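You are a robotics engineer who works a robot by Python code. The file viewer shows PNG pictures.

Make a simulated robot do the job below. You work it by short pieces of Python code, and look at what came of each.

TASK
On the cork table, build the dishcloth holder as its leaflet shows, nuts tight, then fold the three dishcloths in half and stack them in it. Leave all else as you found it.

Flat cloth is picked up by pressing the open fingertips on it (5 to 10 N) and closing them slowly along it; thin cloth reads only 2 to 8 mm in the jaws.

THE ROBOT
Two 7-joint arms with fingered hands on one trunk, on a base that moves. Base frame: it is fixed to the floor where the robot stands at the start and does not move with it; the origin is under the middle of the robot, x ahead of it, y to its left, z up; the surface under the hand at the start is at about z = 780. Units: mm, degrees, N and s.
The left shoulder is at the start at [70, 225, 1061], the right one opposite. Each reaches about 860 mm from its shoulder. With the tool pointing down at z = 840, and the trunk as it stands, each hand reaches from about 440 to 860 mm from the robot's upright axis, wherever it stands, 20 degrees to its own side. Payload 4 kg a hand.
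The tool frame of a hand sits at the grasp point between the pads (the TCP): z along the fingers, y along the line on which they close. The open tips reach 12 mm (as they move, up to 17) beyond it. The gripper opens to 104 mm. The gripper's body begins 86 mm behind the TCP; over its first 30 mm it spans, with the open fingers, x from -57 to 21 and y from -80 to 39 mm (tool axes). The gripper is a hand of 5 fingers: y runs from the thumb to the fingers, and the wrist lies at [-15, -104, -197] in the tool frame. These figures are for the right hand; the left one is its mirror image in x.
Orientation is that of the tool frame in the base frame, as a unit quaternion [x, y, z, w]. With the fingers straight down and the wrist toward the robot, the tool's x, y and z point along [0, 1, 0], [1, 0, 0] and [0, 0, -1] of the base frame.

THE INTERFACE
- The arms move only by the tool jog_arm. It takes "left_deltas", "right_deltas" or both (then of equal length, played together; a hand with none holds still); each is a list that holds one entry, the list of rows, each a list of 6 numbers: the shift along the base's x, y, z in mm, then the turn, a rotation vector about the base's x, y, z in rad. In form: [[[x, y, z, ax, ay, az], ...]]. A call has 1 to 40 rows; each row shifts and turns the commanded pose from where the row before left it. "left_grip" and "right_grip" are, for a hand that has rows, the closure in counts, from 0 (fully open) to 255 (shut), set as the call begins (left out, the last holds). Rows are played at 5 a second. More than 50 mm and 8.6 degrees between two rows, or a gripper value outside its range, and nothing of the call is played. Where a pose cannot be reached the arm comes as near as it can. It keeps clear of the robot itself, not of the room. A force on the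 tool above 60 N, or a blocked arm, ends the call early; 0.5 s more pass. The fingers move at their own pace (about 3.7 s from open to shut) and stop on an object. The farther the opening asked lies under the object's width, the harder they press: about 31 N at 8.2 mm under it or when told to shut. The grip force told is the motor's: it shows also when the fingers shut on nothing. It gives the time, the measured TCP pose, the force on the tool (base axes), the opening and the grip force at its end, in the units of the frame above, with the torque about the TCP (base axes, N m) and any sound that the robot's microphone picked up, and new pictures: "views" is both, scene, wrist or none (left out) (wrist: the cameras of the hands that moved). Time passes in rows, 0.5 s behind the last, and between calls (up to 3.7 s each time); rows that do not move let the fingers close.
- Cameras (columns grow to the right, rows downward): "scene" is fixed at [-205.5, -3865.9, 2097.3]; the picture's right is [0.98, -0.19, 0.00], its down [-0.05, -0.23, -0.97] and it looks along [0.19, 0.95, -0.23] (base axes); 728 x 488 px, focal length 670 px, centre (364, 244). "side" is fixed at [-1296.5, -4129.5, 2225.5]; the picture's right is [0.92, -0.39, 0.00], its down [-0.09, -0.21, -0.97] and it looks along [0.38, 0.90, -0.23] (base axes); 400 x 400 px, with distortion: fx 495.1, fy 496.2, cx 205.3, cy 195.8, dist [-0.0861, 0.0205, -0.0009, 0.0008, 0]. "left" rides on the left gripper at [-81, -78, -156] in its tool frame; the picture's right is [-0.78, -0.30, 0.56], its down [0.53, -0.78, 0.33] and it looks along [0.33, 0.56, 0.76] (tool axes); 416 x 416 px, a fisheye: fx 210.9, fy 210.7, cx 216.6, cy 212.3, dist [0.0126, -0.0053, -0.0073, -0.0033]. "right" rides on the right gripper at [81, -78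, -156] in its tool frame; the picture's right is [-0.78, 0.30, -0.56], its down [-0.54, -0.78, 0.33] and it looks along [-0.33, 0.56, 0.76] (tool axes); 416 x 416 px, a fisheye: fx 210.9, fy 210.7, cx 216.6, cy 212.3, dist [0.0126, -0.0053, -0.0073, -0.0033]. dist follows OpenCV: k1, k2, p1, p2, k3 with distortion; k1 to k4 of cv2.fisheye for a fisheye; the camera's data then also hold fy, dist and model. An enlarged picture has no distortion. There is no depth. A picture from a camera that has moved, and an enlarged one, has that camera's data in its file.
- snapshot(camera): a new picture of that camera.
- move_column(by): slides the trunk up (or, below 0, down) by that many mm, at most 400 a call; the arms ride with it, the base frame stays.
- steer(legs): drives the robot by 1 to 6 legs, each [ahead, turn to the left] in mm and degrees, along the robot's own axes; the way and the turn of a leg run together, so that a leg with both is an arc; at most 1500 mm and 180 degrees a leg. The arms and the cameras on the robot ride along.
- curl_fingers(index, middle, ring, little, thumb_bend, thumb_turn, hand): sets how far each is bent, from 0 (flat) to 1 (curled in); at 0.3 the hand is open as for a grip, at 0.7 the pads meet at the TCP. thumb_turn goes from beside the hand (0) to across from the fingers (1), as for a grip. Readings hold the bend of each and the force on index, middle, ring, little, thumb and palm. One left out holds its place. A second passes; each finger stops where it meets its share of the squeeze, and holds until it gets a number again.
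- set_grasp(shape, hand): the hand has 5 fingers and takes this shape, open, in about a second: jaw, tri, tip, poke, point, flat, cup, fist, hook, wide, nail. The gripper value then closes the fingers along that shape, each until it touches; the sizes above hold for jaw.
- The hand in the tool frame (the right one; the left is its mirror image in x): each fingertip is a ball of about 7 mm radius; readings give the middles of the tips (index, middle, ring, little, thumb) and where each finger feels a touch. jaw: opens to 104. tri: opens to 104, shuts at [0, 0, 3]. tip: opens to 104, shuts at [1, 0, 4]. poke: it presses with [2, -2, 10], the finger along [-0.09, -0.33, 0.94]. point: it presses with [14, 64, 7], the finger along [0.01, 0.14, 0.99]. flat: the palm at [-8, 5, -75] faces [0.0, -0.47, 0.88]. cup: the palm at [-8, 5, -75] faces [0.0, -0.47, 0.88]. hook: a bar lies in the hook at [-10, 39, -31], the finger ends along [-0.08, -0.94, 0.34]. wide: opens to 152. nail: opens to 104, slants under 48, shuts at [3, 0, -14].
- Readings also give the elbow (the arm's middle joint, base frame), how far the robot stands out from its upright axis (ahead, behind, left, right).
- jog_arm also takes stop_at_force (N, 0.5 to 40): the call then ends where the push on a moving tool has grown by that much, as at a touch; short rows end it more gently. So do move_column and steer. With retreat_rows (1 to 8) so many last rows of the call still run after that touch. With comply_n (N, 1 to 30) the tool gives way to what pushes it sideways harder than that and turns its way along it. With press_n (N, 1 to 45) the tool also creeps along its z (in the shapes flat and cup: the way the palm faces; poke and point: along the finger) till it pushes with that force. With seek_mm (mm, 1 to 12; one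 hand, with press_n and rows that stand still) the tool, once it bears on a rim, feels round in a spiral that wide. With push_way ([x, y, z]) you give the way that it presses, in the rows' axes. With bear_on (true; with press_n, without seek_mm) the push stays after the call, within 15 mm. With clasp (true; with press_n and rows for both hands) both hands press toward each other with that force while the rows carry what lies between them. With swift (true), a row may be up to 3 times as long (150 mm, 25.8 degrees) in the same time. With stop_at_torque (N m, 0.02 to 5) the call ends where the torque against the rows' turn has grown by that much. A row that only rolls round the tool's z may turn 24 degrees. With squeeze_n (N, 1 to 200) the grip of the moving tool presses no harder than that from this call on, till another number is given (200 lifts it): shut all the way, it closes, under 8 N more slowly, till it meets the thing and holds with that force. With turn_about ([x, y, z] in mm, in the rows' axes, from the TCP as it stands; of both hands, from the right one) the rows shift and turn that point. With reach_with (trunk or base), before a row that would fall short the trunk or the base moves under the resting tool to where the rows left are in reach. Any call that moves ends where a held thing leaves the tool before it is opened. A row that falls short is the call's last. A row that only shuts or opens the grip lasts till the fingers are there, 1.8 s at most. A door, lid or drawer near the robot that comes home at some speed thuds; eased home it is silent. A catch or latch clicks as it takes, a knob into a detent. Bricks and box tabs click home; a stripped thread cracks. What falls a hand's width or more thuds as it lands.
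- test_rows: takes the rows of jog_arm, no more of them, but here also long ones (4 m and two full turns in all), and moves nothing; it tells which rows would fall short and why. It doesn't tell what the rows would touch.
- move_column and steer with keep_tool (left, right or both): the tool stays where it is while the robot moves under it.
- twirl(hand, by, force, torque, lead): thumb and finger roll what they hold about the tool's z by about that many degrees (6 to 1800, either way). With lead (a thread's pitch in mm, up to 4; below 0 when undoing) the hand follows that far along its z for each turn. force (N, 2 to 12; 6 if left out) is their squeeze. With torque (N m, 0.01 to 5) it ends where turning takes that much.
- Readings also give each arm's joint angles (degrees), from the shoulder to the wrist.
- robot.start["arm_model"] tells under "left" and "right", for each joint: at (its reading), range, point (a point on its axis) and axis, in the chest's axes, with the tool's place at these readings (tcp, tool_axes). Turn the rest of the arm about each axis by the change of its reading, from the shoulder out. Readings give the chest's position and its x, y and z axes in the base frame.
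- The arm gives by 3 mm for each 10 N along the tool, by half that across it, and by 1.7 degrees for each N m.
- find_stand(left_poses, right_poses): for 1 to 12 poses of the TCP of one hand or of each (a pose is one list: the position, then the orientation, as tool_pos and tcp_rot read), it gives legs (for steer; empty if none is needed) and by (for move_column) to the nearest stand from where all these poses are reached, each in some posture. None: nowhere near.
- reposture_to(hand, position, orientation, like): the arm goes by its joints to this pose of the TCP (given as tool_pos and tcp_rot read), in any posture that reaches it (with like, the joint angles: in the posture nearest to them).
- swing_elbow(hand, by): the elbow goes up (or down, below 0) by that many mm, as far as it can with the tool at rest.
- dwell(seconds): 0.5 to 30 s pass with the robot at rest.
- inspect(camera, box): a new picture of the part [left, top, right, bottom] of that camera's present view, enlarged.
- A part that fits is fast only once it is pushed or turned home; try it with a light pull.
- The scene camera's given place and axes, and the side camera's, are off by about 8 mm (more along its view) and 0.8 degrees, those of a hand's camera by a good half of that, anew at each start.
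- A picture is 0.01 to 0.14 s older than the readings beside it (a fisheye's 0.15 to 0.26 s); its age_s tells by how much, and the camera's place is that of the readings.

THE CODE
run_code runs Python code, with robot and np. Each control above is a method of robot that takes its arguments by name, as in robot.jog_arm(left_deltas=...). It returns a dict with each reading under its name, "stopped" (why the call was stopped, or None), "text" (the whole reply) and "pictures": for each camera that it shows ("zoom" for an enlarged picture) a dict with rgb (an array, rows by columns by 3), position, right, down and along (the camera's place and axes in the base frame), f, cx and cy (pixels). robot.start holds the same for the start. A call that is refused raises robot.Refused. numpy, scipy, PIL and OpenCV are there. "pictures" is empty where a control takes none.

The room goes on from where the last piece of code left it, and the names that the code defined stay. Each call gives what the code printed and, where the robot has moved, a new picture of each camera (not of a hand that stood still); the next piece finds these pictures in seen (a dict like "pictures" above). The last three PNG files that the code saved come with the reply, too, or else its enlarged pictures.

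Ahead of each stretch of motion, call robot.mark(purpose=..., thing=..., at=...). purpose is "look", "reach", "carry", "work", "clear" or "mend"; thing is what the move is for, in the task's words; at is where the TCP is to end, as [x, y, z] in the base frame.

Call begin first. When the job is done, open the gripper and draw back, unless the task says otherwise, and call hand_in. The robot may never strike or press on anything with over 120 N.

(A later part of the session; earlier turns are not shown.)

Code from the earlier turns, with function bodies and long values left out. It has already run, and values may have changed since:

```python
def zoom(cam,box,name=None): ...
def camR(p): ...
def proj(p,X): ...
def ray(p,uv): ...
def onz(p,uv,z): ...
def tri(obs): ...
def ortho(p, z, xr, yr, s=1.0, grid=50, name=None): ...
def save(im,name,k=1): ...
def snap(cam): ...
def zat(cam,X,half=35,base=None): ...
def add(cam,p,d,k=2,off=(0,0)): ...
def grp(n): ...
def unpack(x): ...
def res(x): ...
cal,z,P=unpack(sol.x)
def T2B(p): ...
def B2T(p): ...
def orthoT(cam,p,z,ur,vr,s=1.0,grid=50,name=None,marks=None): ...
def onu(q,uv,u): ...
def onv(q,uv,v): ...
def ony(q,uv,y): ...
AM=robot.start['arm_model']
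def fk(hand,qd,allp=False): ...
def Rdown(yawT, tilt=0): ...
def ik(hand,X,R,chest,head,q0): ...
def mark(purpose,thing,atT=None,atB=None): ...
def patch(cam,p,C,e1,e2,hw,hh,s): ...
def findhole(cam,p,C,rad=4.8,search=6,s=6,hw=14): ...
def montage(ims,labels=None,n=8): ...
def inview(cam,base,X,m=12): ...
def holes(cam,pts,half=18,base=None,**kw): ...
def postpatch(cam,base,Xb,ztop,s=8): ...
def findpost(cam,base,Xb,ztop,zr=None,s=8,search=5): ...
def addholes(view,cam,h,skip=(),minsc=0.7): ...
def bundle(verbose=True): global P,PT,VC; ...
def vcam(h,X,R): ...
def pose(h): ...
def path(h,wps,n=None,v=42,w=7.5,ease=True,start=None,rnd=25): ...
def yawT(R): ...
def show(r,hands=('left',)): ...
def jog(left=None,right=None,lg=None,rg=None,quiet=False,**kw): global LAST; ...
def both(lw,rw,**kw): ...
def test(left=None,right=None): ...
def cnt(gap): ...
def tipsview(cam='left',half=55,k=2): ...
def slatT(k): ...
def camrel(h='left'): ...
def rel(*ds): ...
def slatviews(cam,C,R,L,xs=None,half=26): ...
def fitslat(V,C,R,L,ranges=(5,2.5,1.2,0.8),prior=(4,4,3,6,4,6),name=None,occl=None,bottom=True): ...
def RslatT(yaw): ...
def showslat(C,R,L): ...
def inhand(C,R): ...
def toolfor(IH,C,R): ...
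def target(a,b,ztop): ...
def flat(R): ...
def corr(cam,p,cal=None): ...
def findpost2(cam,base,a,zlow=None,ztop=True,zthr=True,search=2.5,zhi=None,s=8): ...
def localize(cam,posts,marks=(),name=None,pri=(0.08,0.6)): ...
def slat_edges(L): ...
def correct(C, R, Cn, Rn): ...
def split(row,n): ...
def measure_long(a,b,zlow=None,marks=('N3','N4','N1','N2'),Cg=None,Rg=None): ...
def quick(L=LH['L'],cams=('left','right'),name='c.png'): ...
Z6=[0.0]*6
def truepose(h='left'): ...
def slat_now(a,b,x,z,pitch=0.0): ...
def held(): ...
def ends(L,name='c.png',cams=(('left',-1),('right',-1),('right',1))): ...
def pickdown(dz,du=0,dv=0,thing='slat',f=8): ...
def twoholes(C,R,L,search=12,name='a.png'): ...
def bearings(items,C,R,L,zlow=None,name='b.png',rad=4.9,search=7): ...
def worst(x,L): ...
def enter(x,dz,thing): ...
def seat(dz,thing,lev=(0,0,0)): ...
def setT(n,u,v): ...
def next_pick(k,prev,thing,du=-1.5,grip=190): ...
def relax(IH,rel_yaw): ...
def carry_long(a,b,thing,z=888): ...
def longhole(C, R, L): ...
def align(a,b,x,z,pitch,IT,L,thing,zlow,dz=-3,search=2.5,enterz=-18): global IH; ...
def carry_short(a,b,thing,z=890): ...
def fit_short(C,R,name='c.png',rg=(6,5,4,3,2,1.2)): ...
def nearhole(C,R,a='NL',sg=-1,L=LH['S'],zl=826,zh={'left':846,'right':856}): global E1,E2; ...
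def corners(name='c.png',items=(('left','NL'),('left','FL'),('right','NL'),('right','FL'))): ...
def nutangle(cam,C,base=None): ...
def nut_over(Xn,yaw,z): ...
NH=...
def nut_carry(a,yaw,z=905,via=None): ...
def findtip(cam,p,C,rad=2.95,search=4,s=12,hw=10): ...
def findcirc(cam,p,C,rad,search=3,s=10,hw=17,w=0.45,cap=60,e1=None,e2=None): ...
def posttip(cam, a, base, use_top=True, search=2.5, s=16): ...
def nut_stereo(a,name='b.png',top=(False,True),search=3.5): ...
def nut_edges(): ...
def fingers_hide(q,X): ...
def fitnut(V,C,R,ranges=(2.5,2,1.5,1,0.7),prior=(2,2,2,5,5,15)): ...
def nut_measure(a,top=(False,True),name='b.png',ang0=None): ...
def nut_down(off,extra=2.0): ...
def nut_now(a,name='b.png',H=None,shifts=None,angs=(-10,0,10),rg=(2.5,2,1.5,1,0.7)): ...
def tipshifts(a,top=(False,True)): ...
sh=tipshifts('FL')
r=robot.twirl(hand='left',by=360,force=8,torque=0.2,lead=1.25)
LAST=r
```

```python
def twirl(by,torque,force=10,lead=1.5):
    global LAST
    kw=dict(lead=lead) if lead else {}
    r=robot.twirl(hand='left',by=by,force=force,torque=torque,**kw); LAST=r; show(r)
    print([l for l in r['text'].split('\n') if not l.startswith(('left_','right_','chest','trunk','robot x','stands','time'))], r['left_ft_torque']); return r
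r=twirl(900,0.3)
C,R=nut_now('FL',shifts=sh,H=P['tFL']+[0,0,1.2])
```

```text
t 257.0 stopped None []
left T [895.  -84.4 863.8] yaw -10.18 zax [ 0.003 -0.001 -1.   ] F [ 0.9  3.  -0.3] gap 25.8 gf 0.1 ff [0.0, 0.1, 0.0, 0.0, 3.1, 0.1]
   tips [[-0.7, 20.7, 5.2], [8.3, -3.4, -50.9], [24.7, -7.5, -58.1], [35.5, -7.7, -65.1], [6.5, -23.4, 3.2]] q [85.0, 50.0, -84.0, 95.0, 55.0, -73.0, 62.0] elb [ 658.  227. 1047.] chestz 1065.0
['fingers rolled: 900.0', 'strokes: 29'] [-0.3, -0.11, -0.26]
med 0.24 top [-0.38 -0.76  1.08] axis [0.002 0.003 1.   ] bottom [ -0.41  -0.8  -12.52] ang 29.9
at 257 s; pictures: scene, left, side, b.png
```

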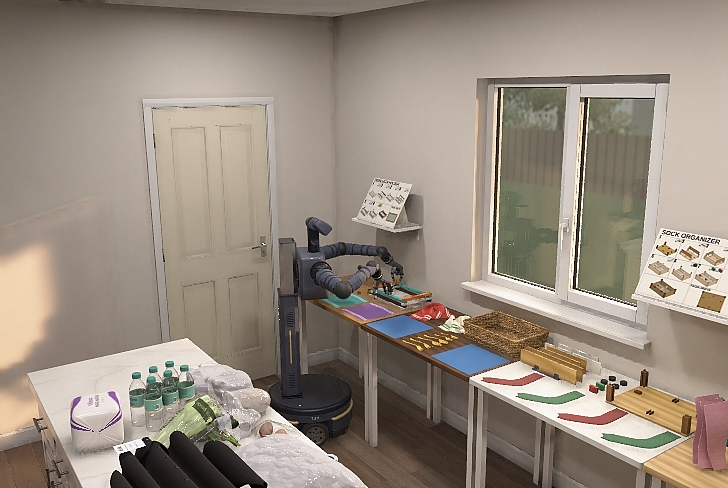

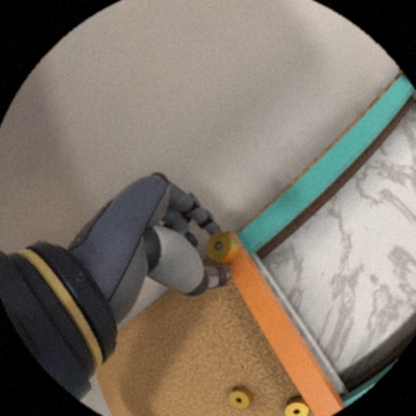

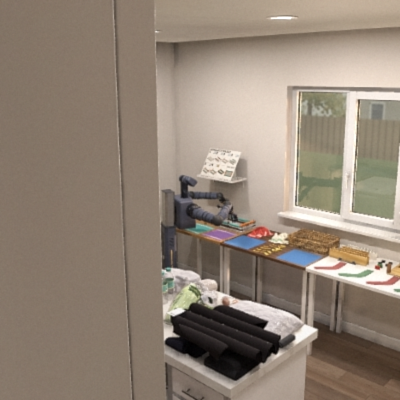

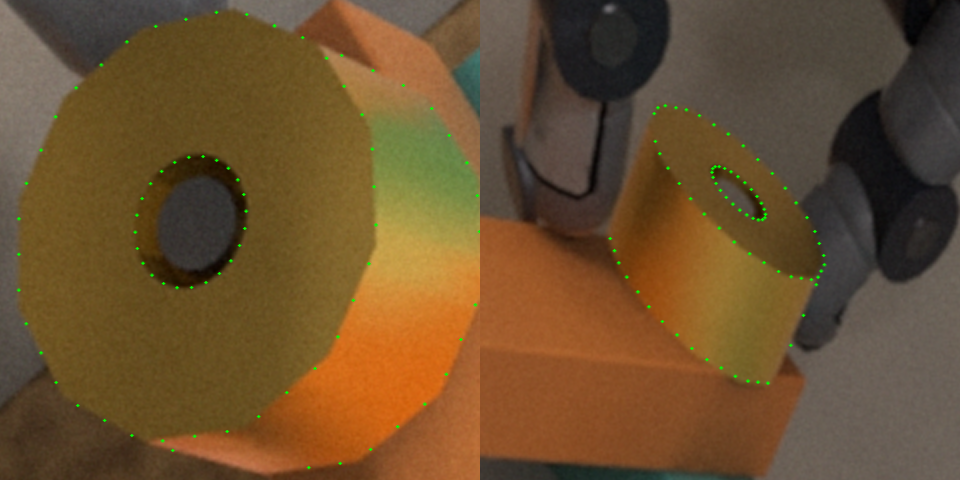

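```python
def snug(a,C,yaw,tq=0.4,turn=18,sq=26,ztop=None):
    X,Rt=pose('left'); R=Rdown(yaw); Xt=C-R@np.array([-0.8,-0.3,0]); Xt[2]=C[2]+1.0
    mark('work','nut',atB=Xt)
    jog(path('left',[(Xt,R)],n=3),lg=cnt(33),quiet=True)
    r=jog([Z6],lg=255,squeeze_n=sq,quiet=True); print('grip',r['left_finger forces'],r.get('left_touch'),r['left_ft_torque'],r['left_wrist_force'])
    k=int(turn/1.5)
    r=jog(rel(*([(0,0,0,0,0,-1.5)]*k+[(0,0,0)]*2)),stop_at_torque=tq); print(r['left_ft_torque'],r.get('left_touch'),[l for l in r['text'].split('\n') if not l.startswith(('left_','right_','chest','trunk','robot x','stands','time'))])
    return r
Cb=C+sh['left']*[1,1,0]   # in the left hand's own reckoning
r=snug('FL',Cb,0)
C,R=nut_now('FL',shifts=sh,H=P['tFL']+[0,0,1.2])
```

```text
grip [23.0, 0.0, 0.0, 0.0, 0.0, 0.0] [[-0.9, 7.6, 1.8], None, None, None, None] [-0.25, 0.19, 0.12] [8.9, 13.9, 0.0]
t 263.7 stopped stopped in row 13 (left hand): the held thing left the tool; the commanded pose is now the measured one []
left T [904.4 -78.2 863.1] yaw -16.84 zax [ 0.002  0.014 -1.   ] F [ 9.9  4.6 -1.2] gap 7.0 gf 25.9 ff [0.0, 0.1, 0.0, 0.0, 0.0, 0.1]
   tips [[-1.6, 6.7, 2.4], [9.1, 1.6, -55.0], [24.6, -3.9, -64.8], [37.1, -5.9, -70.1], [7.8, 9.9, -5.2]] q [85.0, 52.0, -84.0, 93.0, 58.0, -69.0, 52.0] elb [ 655.  235. 1048.] chestz 1063.5
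[-0.07, 0.01, -0.07] None ["left joints allow a turn about the tool's z of: [120.0, -130.0]", 'stopped in row 13 (left hand): the held thing left the tool; the commanded pose is now the measured one']
med 0.56 top [-0.22 -0.01  1.18] axis [0.003 0.001 1.   ] bottom [ -0.26  -0.03 -12.42] ang 0.2
at 264 s; pictures: scene, left, side, b.png
```

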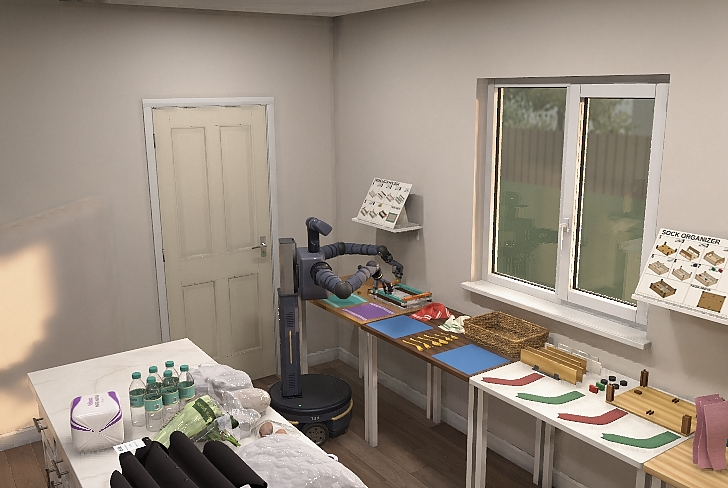

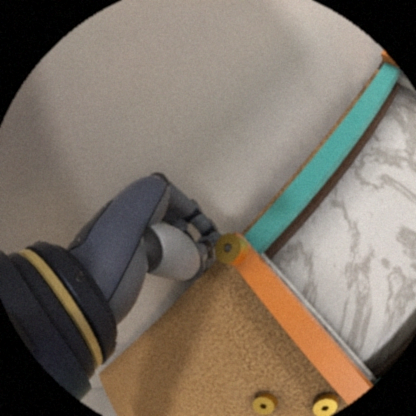

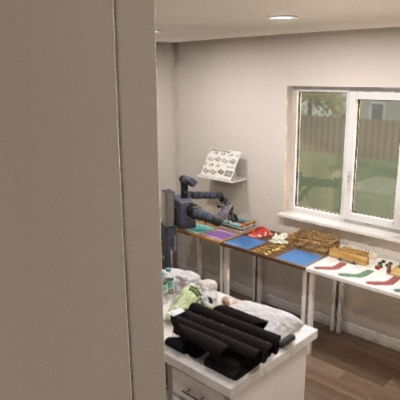

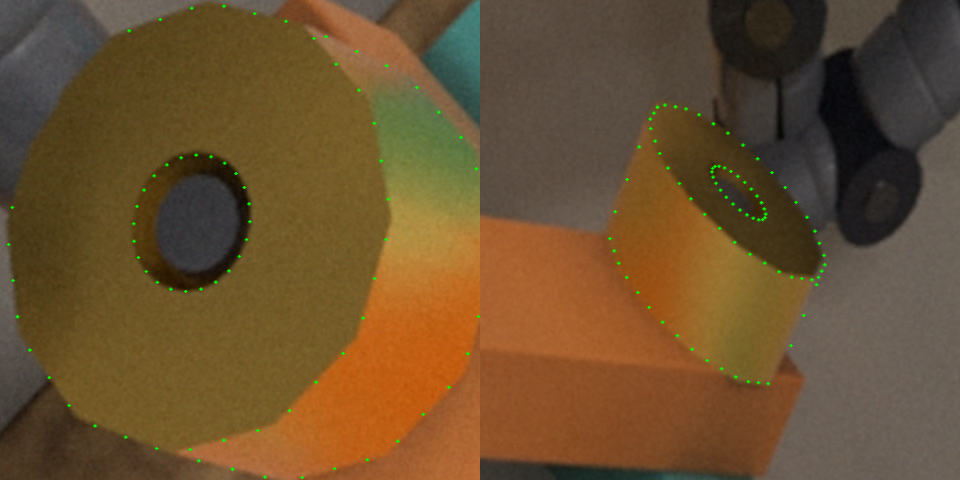

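```python
mark('mend','nut',(872,-85,888))
r=jog(path('left',[(T2B((904,-78,882)),None),(T2B((872,-85,890)),Rdown(8))],v=14,rnd=8))
r=robot.set_grasp(shape='tri',hand='left'); LAST=r; show(r)
Xt=Cb+[0,0,17]-Rdown(8)@[0,0.5,0]
r=jog([Z6]*4+path('left',[(Xt,Rdown(8))],n=7),lg=cnt(37))
save(tipsview(),'c.png')
```

```text
t 265.5 stopped stopped in row 3 (left hand): the held thing left the tool; the commanded pose is now the measured one []
left T [895.6 -81.  883.6] yaw -13.76 zax [ 0.003  0.008 -1.   ] F [-0.1  0.  -0.1] gap 2.5 gf 0.2 ff [0.1, 0.0, 0.0, 0.1, 0.0, 0.0]
   tips [[-2.9, -0.1, 1.3], [8.9, -4.3, -47.6], [25.1, -6.4, -56.1], [35.7, -8.7, -62.8], [7.6, 3.2, -1.7]] q [87.0, 51.0, -83.0, 95.0, 58.0, -73.0, 56.0] elb [ 656.  232. 1055.] chestz 1063.5
t 266.4 stopped None []
left T [894.7 -80.9 883.6] yaw -13.75 zax [-0.     0.009 -1.   ] F [-2.8  0.5 -0.3] gap 91.0 gf 0.0 ff [0.1, 2.5, 0.0, 0.1, 0.0, 0.0]
   tips [[-9.4, 56.4, 3.5], [8.3, 48.9, 4.0], [25.5, -6.9, -55.0], [35.7, -8.7, -62.8], [1.0, -57.1, 2.0]] q [87.0, 51.0, -83.0, 95.0, 58.0, -73.0, 56.0] elb [ 656.  232. 1055.] chestz 1063.5
t 270.2 stopped None []
left T [893.8 -87.6 882.4] yaw 7.92 zax [ 0.004  0.001 -1.   ] F [-0.1  0.9  0.4] gap 35.6 gf 0.1 ff [0.0, 0.1, 0.0, 0.1, 0.1, 0.0]
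   tips [[-7.9, 24.9, 3.6], [9.2, 26.4, 4.0], [25.5, -6.9, -55.0], [37.6, -7.5, -61.9], [0.1, -26.0, 3.1]] q [87.0, 45.0, -83.0, 94.0, 52.0, -87.0, 78.0] elb [ 669.  199. 1053.] chestz 1063.5
at 270 s; pictures: scene, left, side, c.png
```

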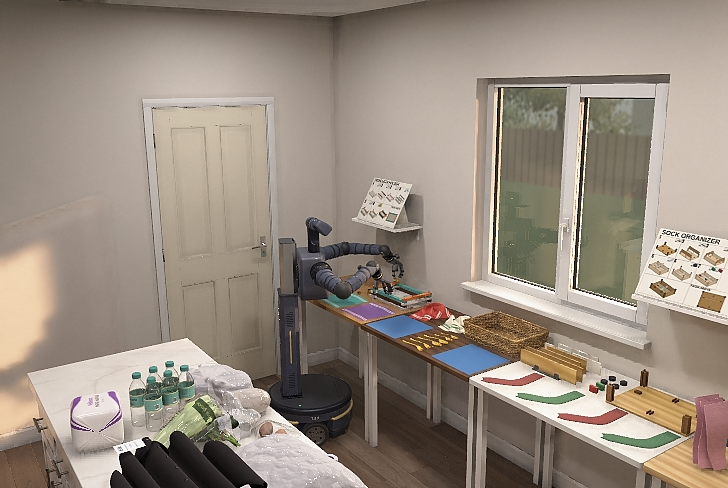

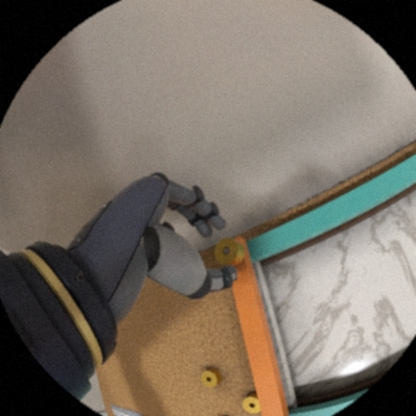

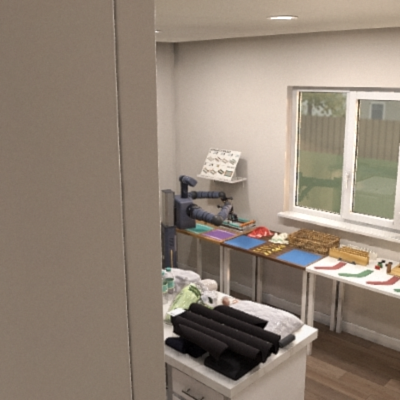

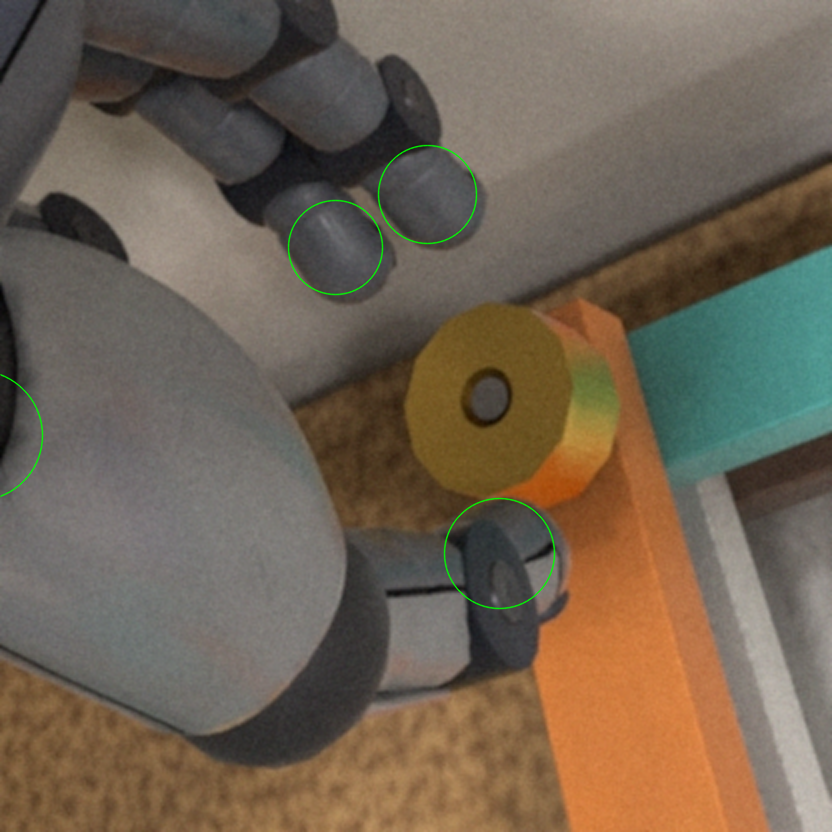

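```python
base=snap('left'); p=zat('left',P['tFL'],24,corr('left',base)); uv,Xn,sc,vis=findcirc('left',p,P['tFL']+[0,0,1.1],4.25,search=4); print(B2T(Xn),sc)
X,Rt=pose('left'); d=B2T(Xn-Rt@[0,0.3,0]-X); print(d)
mark('work','nut',atB=X+T2B([d[0],d[1],-17]))
r=jog(rel((d[0],d[1],-4),(0,0,-6),(0,0,-4.5),(0,0,-2.5)),stop_at_force=7)
r=jog([Z6],lg=255,squeeze_n=24); print(r.get('left_touch'),r['left_ft_torque'])
save(tipsview(),'c.png')
```

```text
[893.2150365  -86.80694041 865.30268796] 7.6901449805306905
[ -0.90513775   0.76068391 -17.0986519 ]
t 271.4 stopped None []
left T [893.1 -86.8 866. ] yaw 7.92 zax [ 0.004  0.001 -1.   ] F [-0.5  1.1  1.3] gap 35.6 gf 0.0 ff [0.0, 0.0, 0.0, 0.1, 0.2, 0.0]
   tips [[-7.9, 24.9, 3.6], [9.2, 26.4, 4.0], [25.5, -6.9, -55.0], [37.6, -7.5, -61.9], [0.1, -26.0, 3.1]] q [85.0, 45.0, -84.0, 94.0, 50.0, -86.0, 79.0] elb [ 669.  201. 1046.] chestz 1063.5
t 272.9 stopped None []
left T [893.2 -87.5 865.6] yaw 7.92 zax [ 0.004 -0.002 -1.   ] F [ 2.4 -1.9  1.9] gap 17.1 gf 23.9 ff [12.8, 10.2, 0.0, 0.0, 21.2, 0.0]
   tips [[-9.1, 14.7, 5.0], [10.3, 15.8, 3.3], [24.2, -7.0, -59.7], [36.8, -7.3, -66.1], [0.6, -17.3, 2.5]] q [85.0, 45.0, -83.0, 94.0, 50.0, -86.0, 79.0] elb [ 669.  201. 1045.] chestz 1063.5
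[[-6.9, 11.6, 5.4], [8.7, 12.3, 4.5], None, None, [0.8, -13.5, 2.8]] [-0.13, -0.07, -0.14]
at 273 s; pictures: scene, left, side, c.png
```

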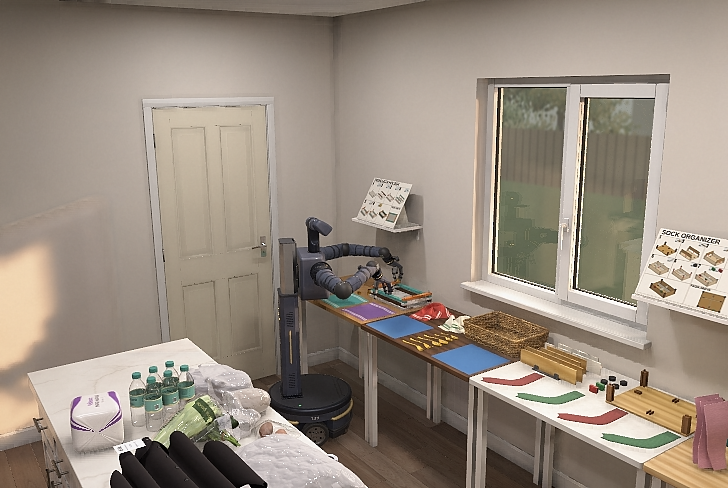

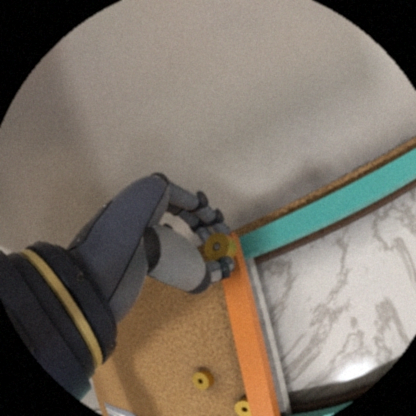

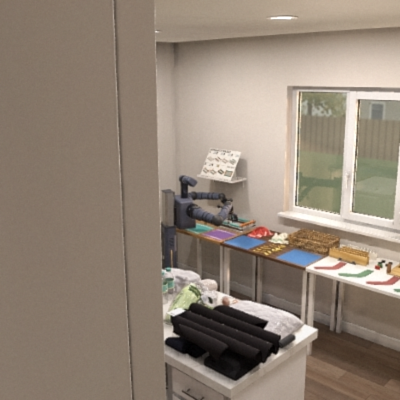

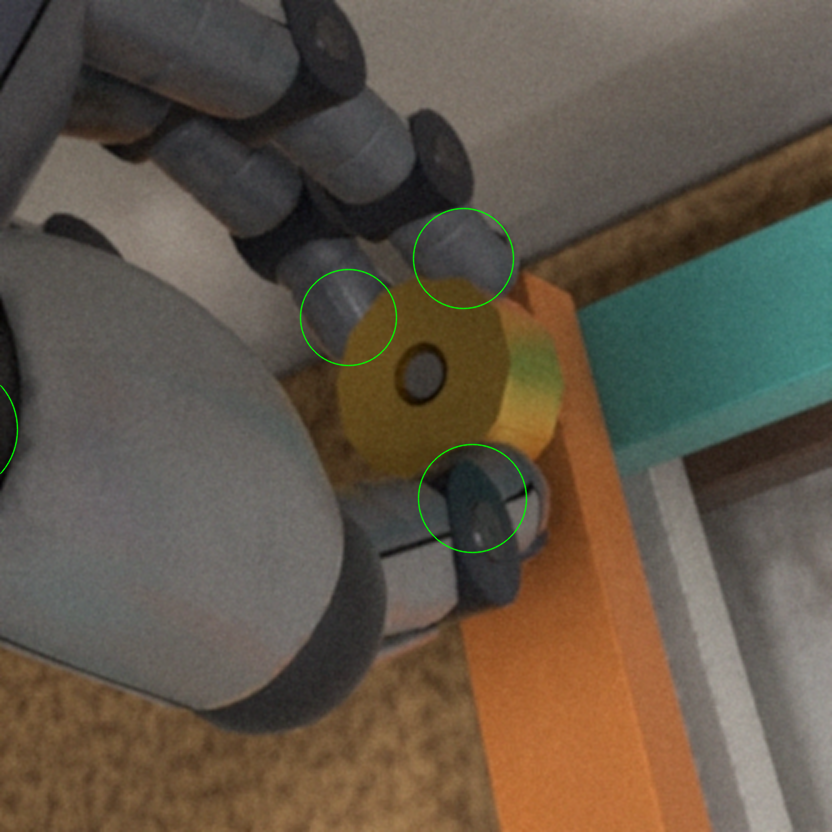

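```python
def wrist(turn,tq,step=2.0):
    k=int(round(turn/step))
    r=jog(rel(*([(0,0,0,0,0,-step)]*k+[(0,0,0)]*2)),stop_at_torque=tq)
    print('torque',r['left_ft_torque'],r.get('left_touch'),[l for l in r['text'].split('\n') if not l.startswith(('left_','right_','chest','trunk','robot x','stands','time'))]); return r
C,R=nut_now('FL',shifts=sh,H=P['tFL']+[0,0,1.2])
r=wrist(20,0.4)
C,R=nut_now('FL',shifts=sh,H=P['tFL']+[0,0,1.2])
```

```text
med 0.28 top [-0.42 -0.38  1.11] axis [-0.005  0.008  1.   ] bottom [ -0.35  -0.49 -12.49] ang 0.3
t 276.6 stopped stopped in row 11 (left hand): the torque grew by the amount asked; the commanded pose is now the measured one []
left T [893.4 -86.9 865.8] yaw -10.34 zax [ 0.005 -0.002 -1.   ] F [-0.5  0.   0.8] gap 15.4 gf 24.0 ff [12.3, 12.0, 0.0, 0.1, 25.3, 0.0]
   tips [[-9.0, 16.2, 4.9], [9.5, 14.9, 4.4], [25.7, -5.7, -64.8], [36.4, -5.8, -70.9], [-1.3, -18.2, 2.6]] q [85.0, 50.0, -83.0, 96.0, 55.0, -74.0, 62.0] elb [ 658.  227. 1046.] chestz 1063.8
torque [-0.29, -0.09, 0.36] [[-7.8, 14.2, 8.0], [9.0, 10.8, 3.3], None, None, [-0.3, -12.8, 3.6]] ["left joints allow a turn about the tool's z of: [130.0, -130.0]", 'stopped in row 11 (left hand): the torque grew by the amount asked; the commanded pose is now the measured one']
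med 0.28 top [-0.33 -0.    1.04] axis [-0.004  0.004  1.   ] bottom [ -0.28  -0.05 -12.56] ang 20.3
at 277 s; pictures: scene, left, side, b.png
```

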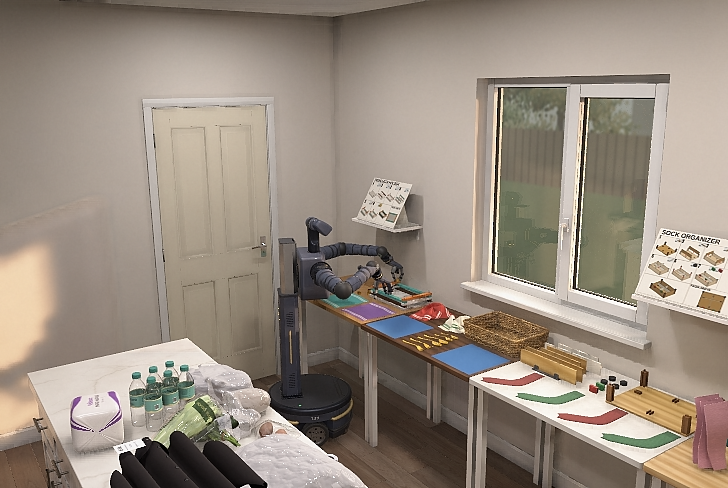

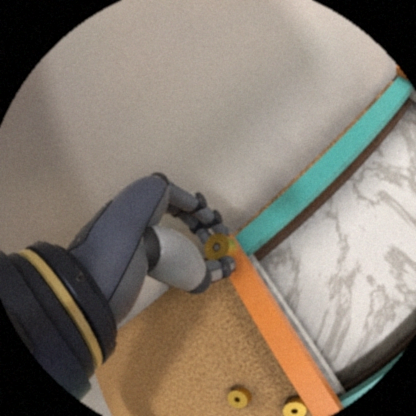

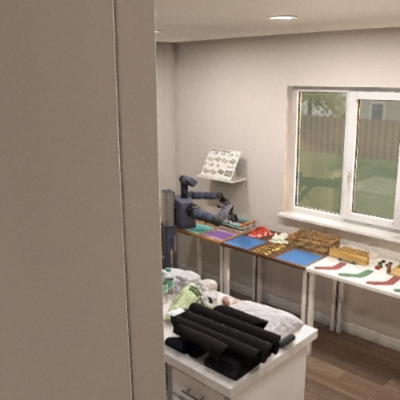

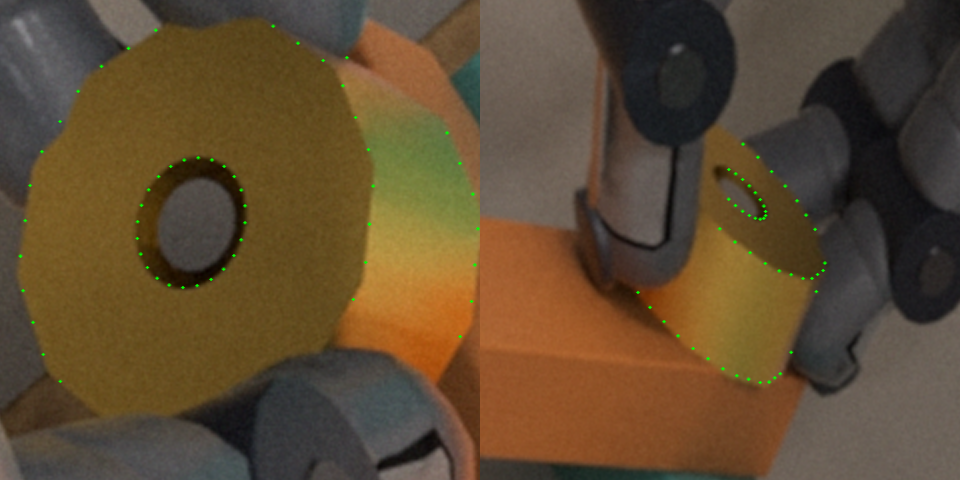

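```python
import inspect as _i
ps=snap('scene'); pr=snap('right'); pl=snap('left')
z=zat('scene',T2B([700,-100,850]),90,ps)
save(z['rgb'],'a.png'); save(pr['rgb'],'b.png',2); save(pl['rgb'],'c.png',2)
```

```text
at 277 s; pictures: a.png, b.png, c.png
```

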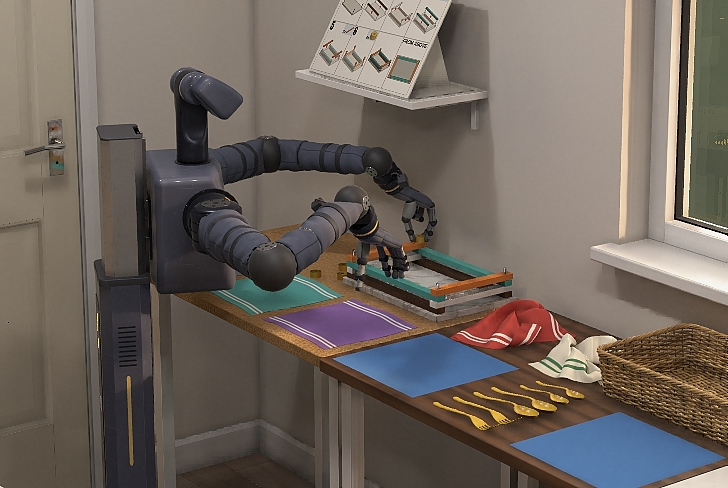

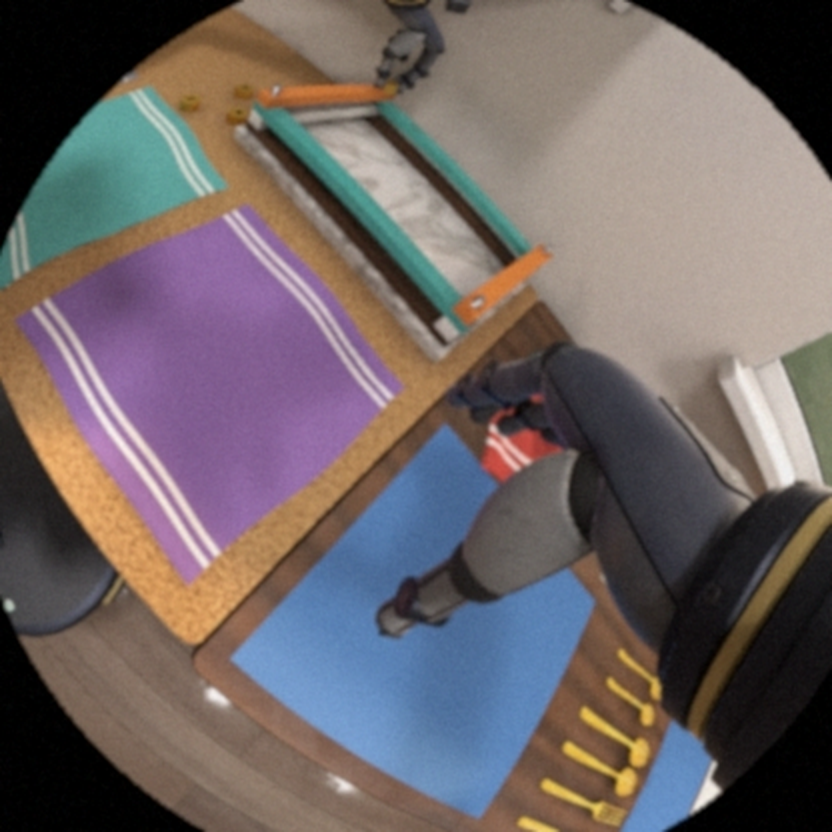

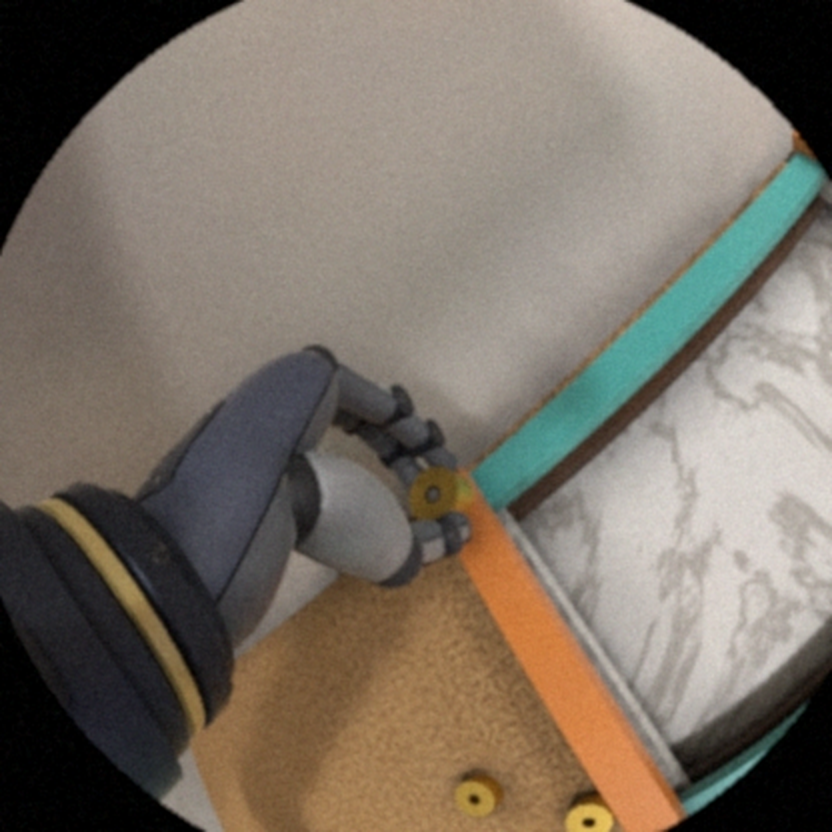

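```python
chest=np.array(LAST['chest position']); q0=np.array(LAST['left_joint angles'])
for nm,X,yaws in [('N2',[701.8,-32.5,793],(-19,11)),('N2up',[701.8,-32.5,900],(-19,11)),('NL',[698,-85.8,866],(-40,-19,0)),('NLup',[698,-85.8,905],(-19,)),('N1',[658.8,20.9,793],(2,32,62)),('N1up',[658.8,20.9,880],(32,62)),('N3',[746,26.2,793],(-20,0,20)),('NR',[698.2,-409.3,866],(-20,-30,-45,-60,-80)),('FR',[894,-409.1,866],(-15,-25,-35,-45))]:
    for y in yaws:
        q,e,m,el=ik('left',T2B(X),Rdown(y),chest,0,q0)
        print(nm,y,'err',round(e,1),'margin',round(m,1),q.round(0),B2T(el).round(0))
print(AM['left']['range'])
```

```text
N2 -19 err 0.0 margin 7.2 [ 61.  70. -76. 137.  39. -77.  75.] [ 584.  325. 1005.]
N2 11 err 0.0 margin 9.1 [ 83.  58. -99. 135.  43. -96. 113.] [ 636.  267. 1039.]
N2up -19 err 0.0 margin 5.6 [ 92.  71. -84. 138.  61. -83.  72.] [ 592.  325. 1070.]
N2up 11 err 0.0 margin 7.6 [ 112.   58. -106.  136.   65.  -97.  110.] [ 628.  270. 1130.]
NL -40 err 0.0 margin 10.4 [ 78.  65. -77. 134.  59. -72.  54.] [ 611.  302. 1037.]
NL -19 err 0.0 margin 8.5 [ 91.  59. -91. 135.  53. -84.  83.] [ 634.  272. 1066.]
NL 0 err 0.0 margin 10.2 [ 100.   51. -102.  134.   57.  -93.  106.] [ 654.  232. 1101.]
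NLup -19 err 0.0 margin 9.1 [ 96.  59. -88. 135.  61. -86.  80.] [ 634.  271. 1084.]
N1 2 err 15.1 margin 0.0 [ 122.   61. -147.  144.   40.  -75.  117.] [ 606.  296. 1139.]
N1 32 err 0.0 margin 2.0 [  92.   59. -111.  142.   51. -106.  139.] [ 634.  272. 1062.]
N1 62 err 0.0 margin 3.4 [ 101.   49. -119.  132.   74. -106.  169.] [ 659.  220. 1099.]
N1up 32 err 0.4 margin 0.0 [ 119.   58. -118.  144.   71. -104.  136.] [ 619.  276. 1147.]
N1up 62 err 0.0 margin 8.1 [ 125.   46. -126.  134.   91. -103.  164.] [ 632.  222. 1191.]
N3 -20 err 0.0 margin 13.8 [ 48.  80. -61. 130.  45. -64.  61.] [ 540.  364. 1020.]
N3 0 err 0.0 margin 12.4 [ 62.  74. -75. 132.  39. -81.  84.] [ 568.  342. 1017.]
N3 20 err 0.0 margin 14.3 [ 77.  67. -91. 130.  42. -94. 107.] [ 603.  310. 1031.]
NR -20 err 0.0 margin 23.2 [ 94.   0. -96.  80.  58. -82.  87.] [ 652.  -53. 1087.]
NR -30 err 0.0 margin 26.4 [ 92.   3. -93.  82.  56. -77.  77.] [ 660.  -37. 1074.]
NR -45 err 0.0 margin 30.2 [ 88.   7. -88.  84.  57. -71.  60.] [ 668.  -16. 1055.]
NR -60 err 0.0 margin 32.7 [ 85.  10. -84.  83.  62. -65.  40.] [ 672.   -2. 1038.]
NR -80 err 0.0 margin 33.8 [ 84.  11. -81.  78.  75. -60.  11.] [ 673.    4. 1030.]
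FR -15 err 0.0 margin 9.2 [ 88. -14. -78.  20.  52. -65.  47.] [ 609. -121. 1056.]
FR -25 err 0.0 margin 14.0 [ 87.  -9. -78.  27.  56. -62.  38.] [ 626.  -98. 1052.]
FR -35 err 0.0 margin 16.5 [ 87.  -7. -77.  29.  61. -59.  26.] [ 633.  -87. 1049.]
FR -45 err 0.0 margin 17.1 [ 86.  -6. -75.  27.  67. -57.  11.] [ 635.  -83. 1048.]
[[-66.0, 170.0], [-23.0, 147.0], [-147.0, 147.0], [2.0, 144.0], [-164.0, 164.0], [-115.0, 115.0], [-172.0, 172.0]]
at 277 s; pictures: none, as the robot has not moved
```

```python
X,R=nut_over(P['N2'],-15,812)
X0,R0=pose('left')
mark('clear','nut',atB=X0+[0,0,25])
r=jog([Z6,Z6,Z6]+rel((0,0,4),(0,0,9),(-3,0,12)),lg=cnt(37),squeeze_n=200)
Xw=T2B([735,-22,893])
rows=path('left',[(T2B([850,-65,902]),None),(Xw,R)],v=36)
t=test(rows)
if r['stopped'] is None and t['text'].startswith('every row'):
    mark('reach','nut',atB=X)
    r=jog(rows)
    LAST=robot.set_grasp(shape='tip',hand='left'); show(LAST)
    a,ap,im=nutangle('left',P['N2']); print(a,ap); save(im,'a.png')
```

```text
t 279.1 stopped None []
left T [890.  -86.6 890.9] yaw -10.82 zax [ 0.005 -0.002 -1.   ] F [ 0.  -0.4  0.1] gap 37.5 gf 0.1 ff [0.1, 0.0, 0.0, 0.0, 0.0, 0.0]
   tips [[-8.9, 26.3, 4.8], [9.1, 25.3, 4.1], [25.2, -7.5, -56.1], [36.7, -8.5, -61.9], [-0.9, -27.0, 3.1]] q [87.0, 50.0, -82.0, 96.0, 57.0, -76.0, 60.0] elb [ 658.  228. 1055.] chestz 1063.8
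every row is in reach
left fingertips at the last pose, as now bent (base frame): [[712.0, 262.0, 889.0], [708.0, 280.0, 889.0], [675.0, 291.0, 949.0], [671.0, 303.0, 955.0], [658.0, 263.0, 890.0]]
t 281.0 stopped None []
left T [734.6 -21.9 893. ] yaw -14.49 zax [-0.003  0.001 -1.   ] F [ 0.8  1.7 -0.8] gap 37.5 gf 0.0 ff [0.0, 0.0, 0.0, 0.1, 0.0, 0.0]
   tips [[-8.9, 26.3, 4.8], [9.1, 25.3, 4.1], [25.2, -7.5, -56.1], [36.7, -8.5, -61.9], [-0.9, -27.0, 3.1]] q [86.0, 71.0, -79.0, 133.0, 58.0, -83.0, 71.0] elb [ 593.  324. 1058.] chestz 1064.5
t 281.9 stopped None []
left T [734.8 -22.2 893.2] yaw -14.49 zax [-0.003  0.001 -1.   ] F [ 1.   1.6 -0.6] gap 95.2 gf 0.1 ff [0.0, 0.0, 0.0, 0.0, 0.0, 0.0]
   tips [[0.1, 55.4, 4.4], [9.1, -3.9, -43.7], [25.2, -7.5, -56.1], [36.7, -8.5, -61.9], [-0.5, -59.2, 1.6]] q [86.0, 71.0, -79.0, 133.0, 59.0, -83.0, 71.0] elb [ 593.  324. 1058.] chestz 1064.5
10.0 13.599999999999998
at 282 s; pictures: scene, left, side, a.png
```

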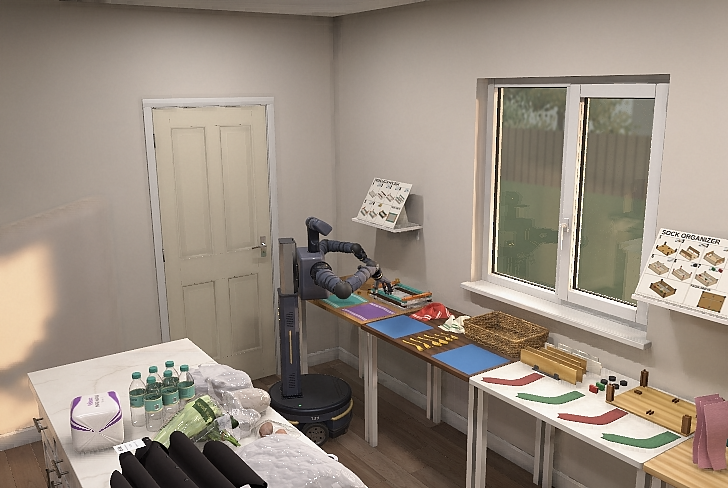

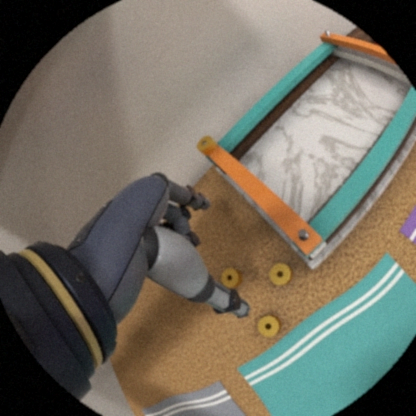

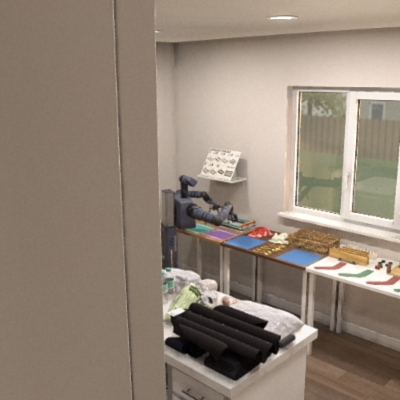

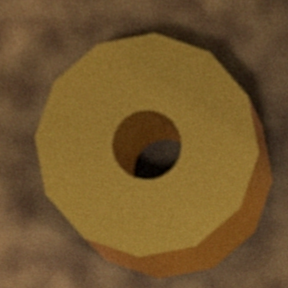

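```python
X,R=nut_over(P['N2']+T2B([-0.1,-0.2,0]),-20,812)
rows=path('left',[(np.r_[X[:2],850],R),(X,R)],n=9,v=30)
t=test(rows)
if t['text'].startswith('every row'):
    mark('reach','nut',atB=X-[0,0,19.2])
    r=jog(rows,lg=cnt(38))
    print('err',B2T(pose('left')[0]-X).round(2))
    if r['stopped'] is None:
        e=B2T(X-pose('left')[0])
        r=pickdown(-19.2+e[2],thing='nut')
        print(B2T(pose('left')[0]-X).round(2))
```

```text
every row is in reach
left fingertips at the last pose, as now bent (base frame): [[716.0, 248.0, 809.0], [654.0, 254.0, 859.0], [650.0, 270.0, 868.0], [648.0, 282.0, 874.0], [599.0, 243.0, 810.0]]
t 284.4 stopped None []
left T [701.7 -31.5 811.7] yaw -20.41 zax [ 0.003 -0.001 -1.   ] F [0.2 0.  0.6] gap 38.4 gf 0.0 ff [0.1, 0.0, 0.0, 0.1, 0.0, 0.0]
   tips [[0.8, 27.0, 4.4], [9.3, -3.9, -47.9], [24.8, -6.1, -54.7], [35.6, -8.1, -60.8], [-0.2, -27.0, 3.1]] q [77.0, 71.0, -89.0, 138.0, 43.0, -74.0, 76.0] elb [ 588.  328. 1036.] chestz 1062.8
err [-0.33  0.45 -0.3 ]
t 286.0 stopped None []
left T [702.4 -31.6 793.2] yaw -20.41 zax [ 0.005 -0.002 -1.   ] F [ 0.4 -0.1  0.9] gap 38.4 gf 0.2 ff [0.0, 0.0, 0.0, 0.0, 0.0, 0.0]
   tips [[0.8, 27.0, 4.4], [9.3, -3.9, -47.9], [24.8, -6.1, -54.7], [35.6, -8.1, -60.8], [-0.2, -27.0, 3.1]] q [75.0, 71.0, -90.0, 137.0, 39.0, -73.0, 77.0] elb [ 588.  326. 1029.] chestz 1062.8
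None
[  0.39   0.36 -18.8 ]
at 286 s; pictures: scene, left, side
```

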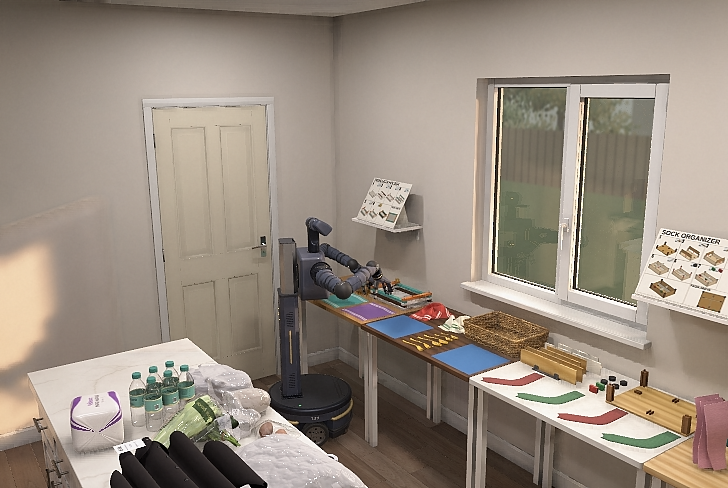

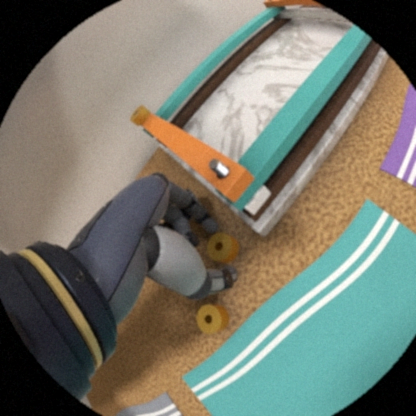

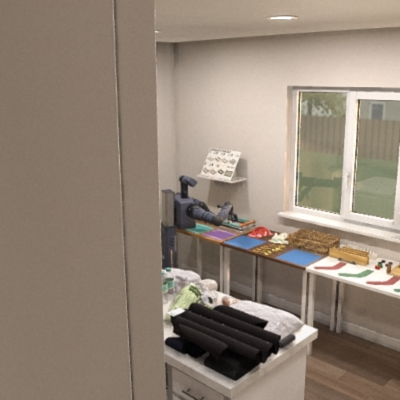

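```python
r=jog([Z6],lg=255,squeeze_n=10); print(r.get('left_touch'))
if 20<r['left_finger_gap']<30:
    X0,R0=pose('left'); R=Rdown(-20); Xt=P['tNL'].copy(); Xt[2]=897; Xt=Xt-R@NH
    rows=path('left',[(np.r_[X0[:2],885],None),(Xt+(X0-Xt)*[0.4,0.4,0]+[0,0,3],R),(Xt,R)],v=30,rnd=15)
    t=test(rows)
    if t['text'].startswith('every row'):
        mark('carry','nut',atB=Xt); r=jog(rows)
```

```text
t 287.5 stopped None []
left T [702.4 -31.6 793. ] yaw -20.41 zax [ 0.005 -0.002 -1.   ] F [0.7 0.  1.1] gap 25.2 gf 9.9 ff [8.3, 0.0, 0.0, 0.0, 8.3, 0.0]
   tips [[0.2, 18.6, 2.1], [9.0, -3.2, -51.7], [25.2, -7.8, -58.5], [36.1, -7.1, -66.4], [-0.4, -17.0, 3.4]] q [75.0, 71.0, -90.0, 137.0, 39.0, -73.0, 77.0] elb [ 588.  326. 1029.] chestz 1062.8
[[0.6, 14.2, 3.3], None, None, None, [-0.8, -12.2, 3.4]]
every row is in reach
left fingertips at the last pose, as now bent (base frame): [[695.0, 195.0, 895.0], [673.0, 204.0, 950.0], [668.0, 219.0, 957.0], [668.0, 230.0, 964.0], [659.0, 194.0, 895.0]]
t 289.4 stopped None []
left T [698.2 -84.7 898.1] yaw -19.92 zax [-0.001  0.002 -1.   ] F [0.2 1.1 0.6] gap 24.9 gf 10.3 ff [8.3, 0.0, 0.0, 0.0, 8.2, 0.0]
   tips [[0.2, 18.6, 2.1], [8.9, -1.5, -58.3], [25.8, -5.7, -65.8], [36.2, -5.1, -71.5], [-0.4, -17.0, 3.4]] q [88.0, 59.0, -81.0, 135.0, 59.0, -89.0, 78.0] elb [ 635.  272. 1061.] chestz 1063.1
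at 289 s; pictures: scene, left, side
```

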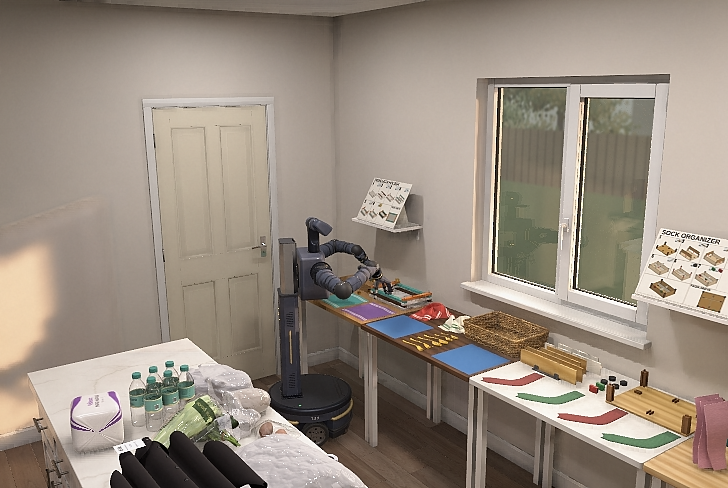

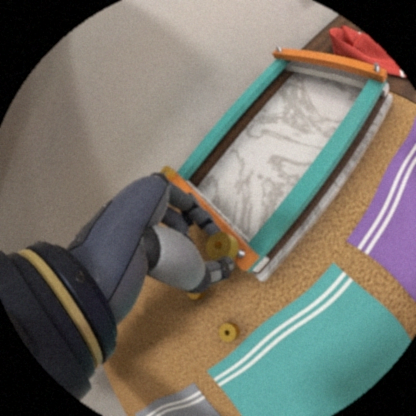

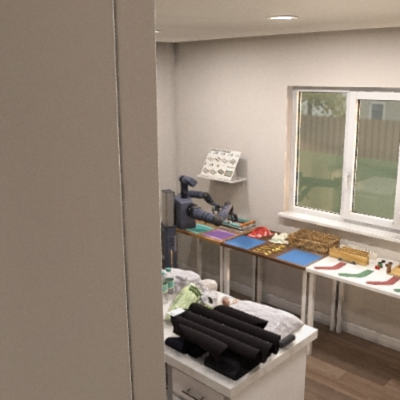

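```python
off,ax,B=nut_measure('NL'); sh=tipshifts('NL')
```

```text
left tip shift [0.4, -1.1]
right tip shift [0.0, 0.3]
med 0.63 top [ 2.000e-02 -1.300e-01  3.364e+01] axis [-0.014 -0.005  1.   ] bottom [ 0.21 -0.07 20.04]
at 289 s; pictures: b.png
```

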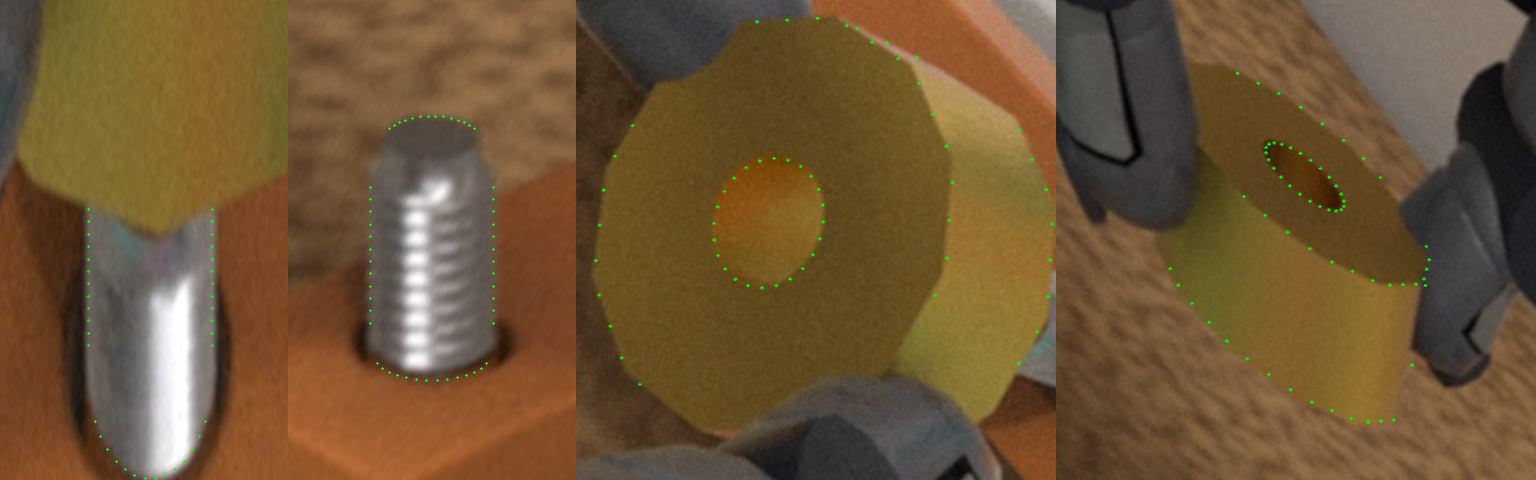

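```python
r=nut_down(off,extra=10)
print(r['left_touch'])
```

```text
t 291.8 stopped None []
left T [698.2 -85.4 869.5] yaw -20.0 zax [ 0.001  0.003 -1.   ] F [-0.6  0.9  4.5] gap 24.9 gf 10.2 ff [8.0, 0.0, 0.0, 0.1, 9.7, 0.0]
   tips [[-0.3, 18.6, 2.8], [9.1, -3.1, -58.4], [25.4, -4.1, -65.2], [36.2, -5.1, -71.5], [0.3, -17.9, 3.5]] q [84.0, 59.0, -83.0, 135.0, 53.0, -86.0, 79.0] elb [ 634.  273. 1047.] chestz 1063.1
[[0.3, 13.7, 2.7], None, None, None, [-0.6, -13.1, 2.6]]
at 292 s; pictures: scene, left, side
```

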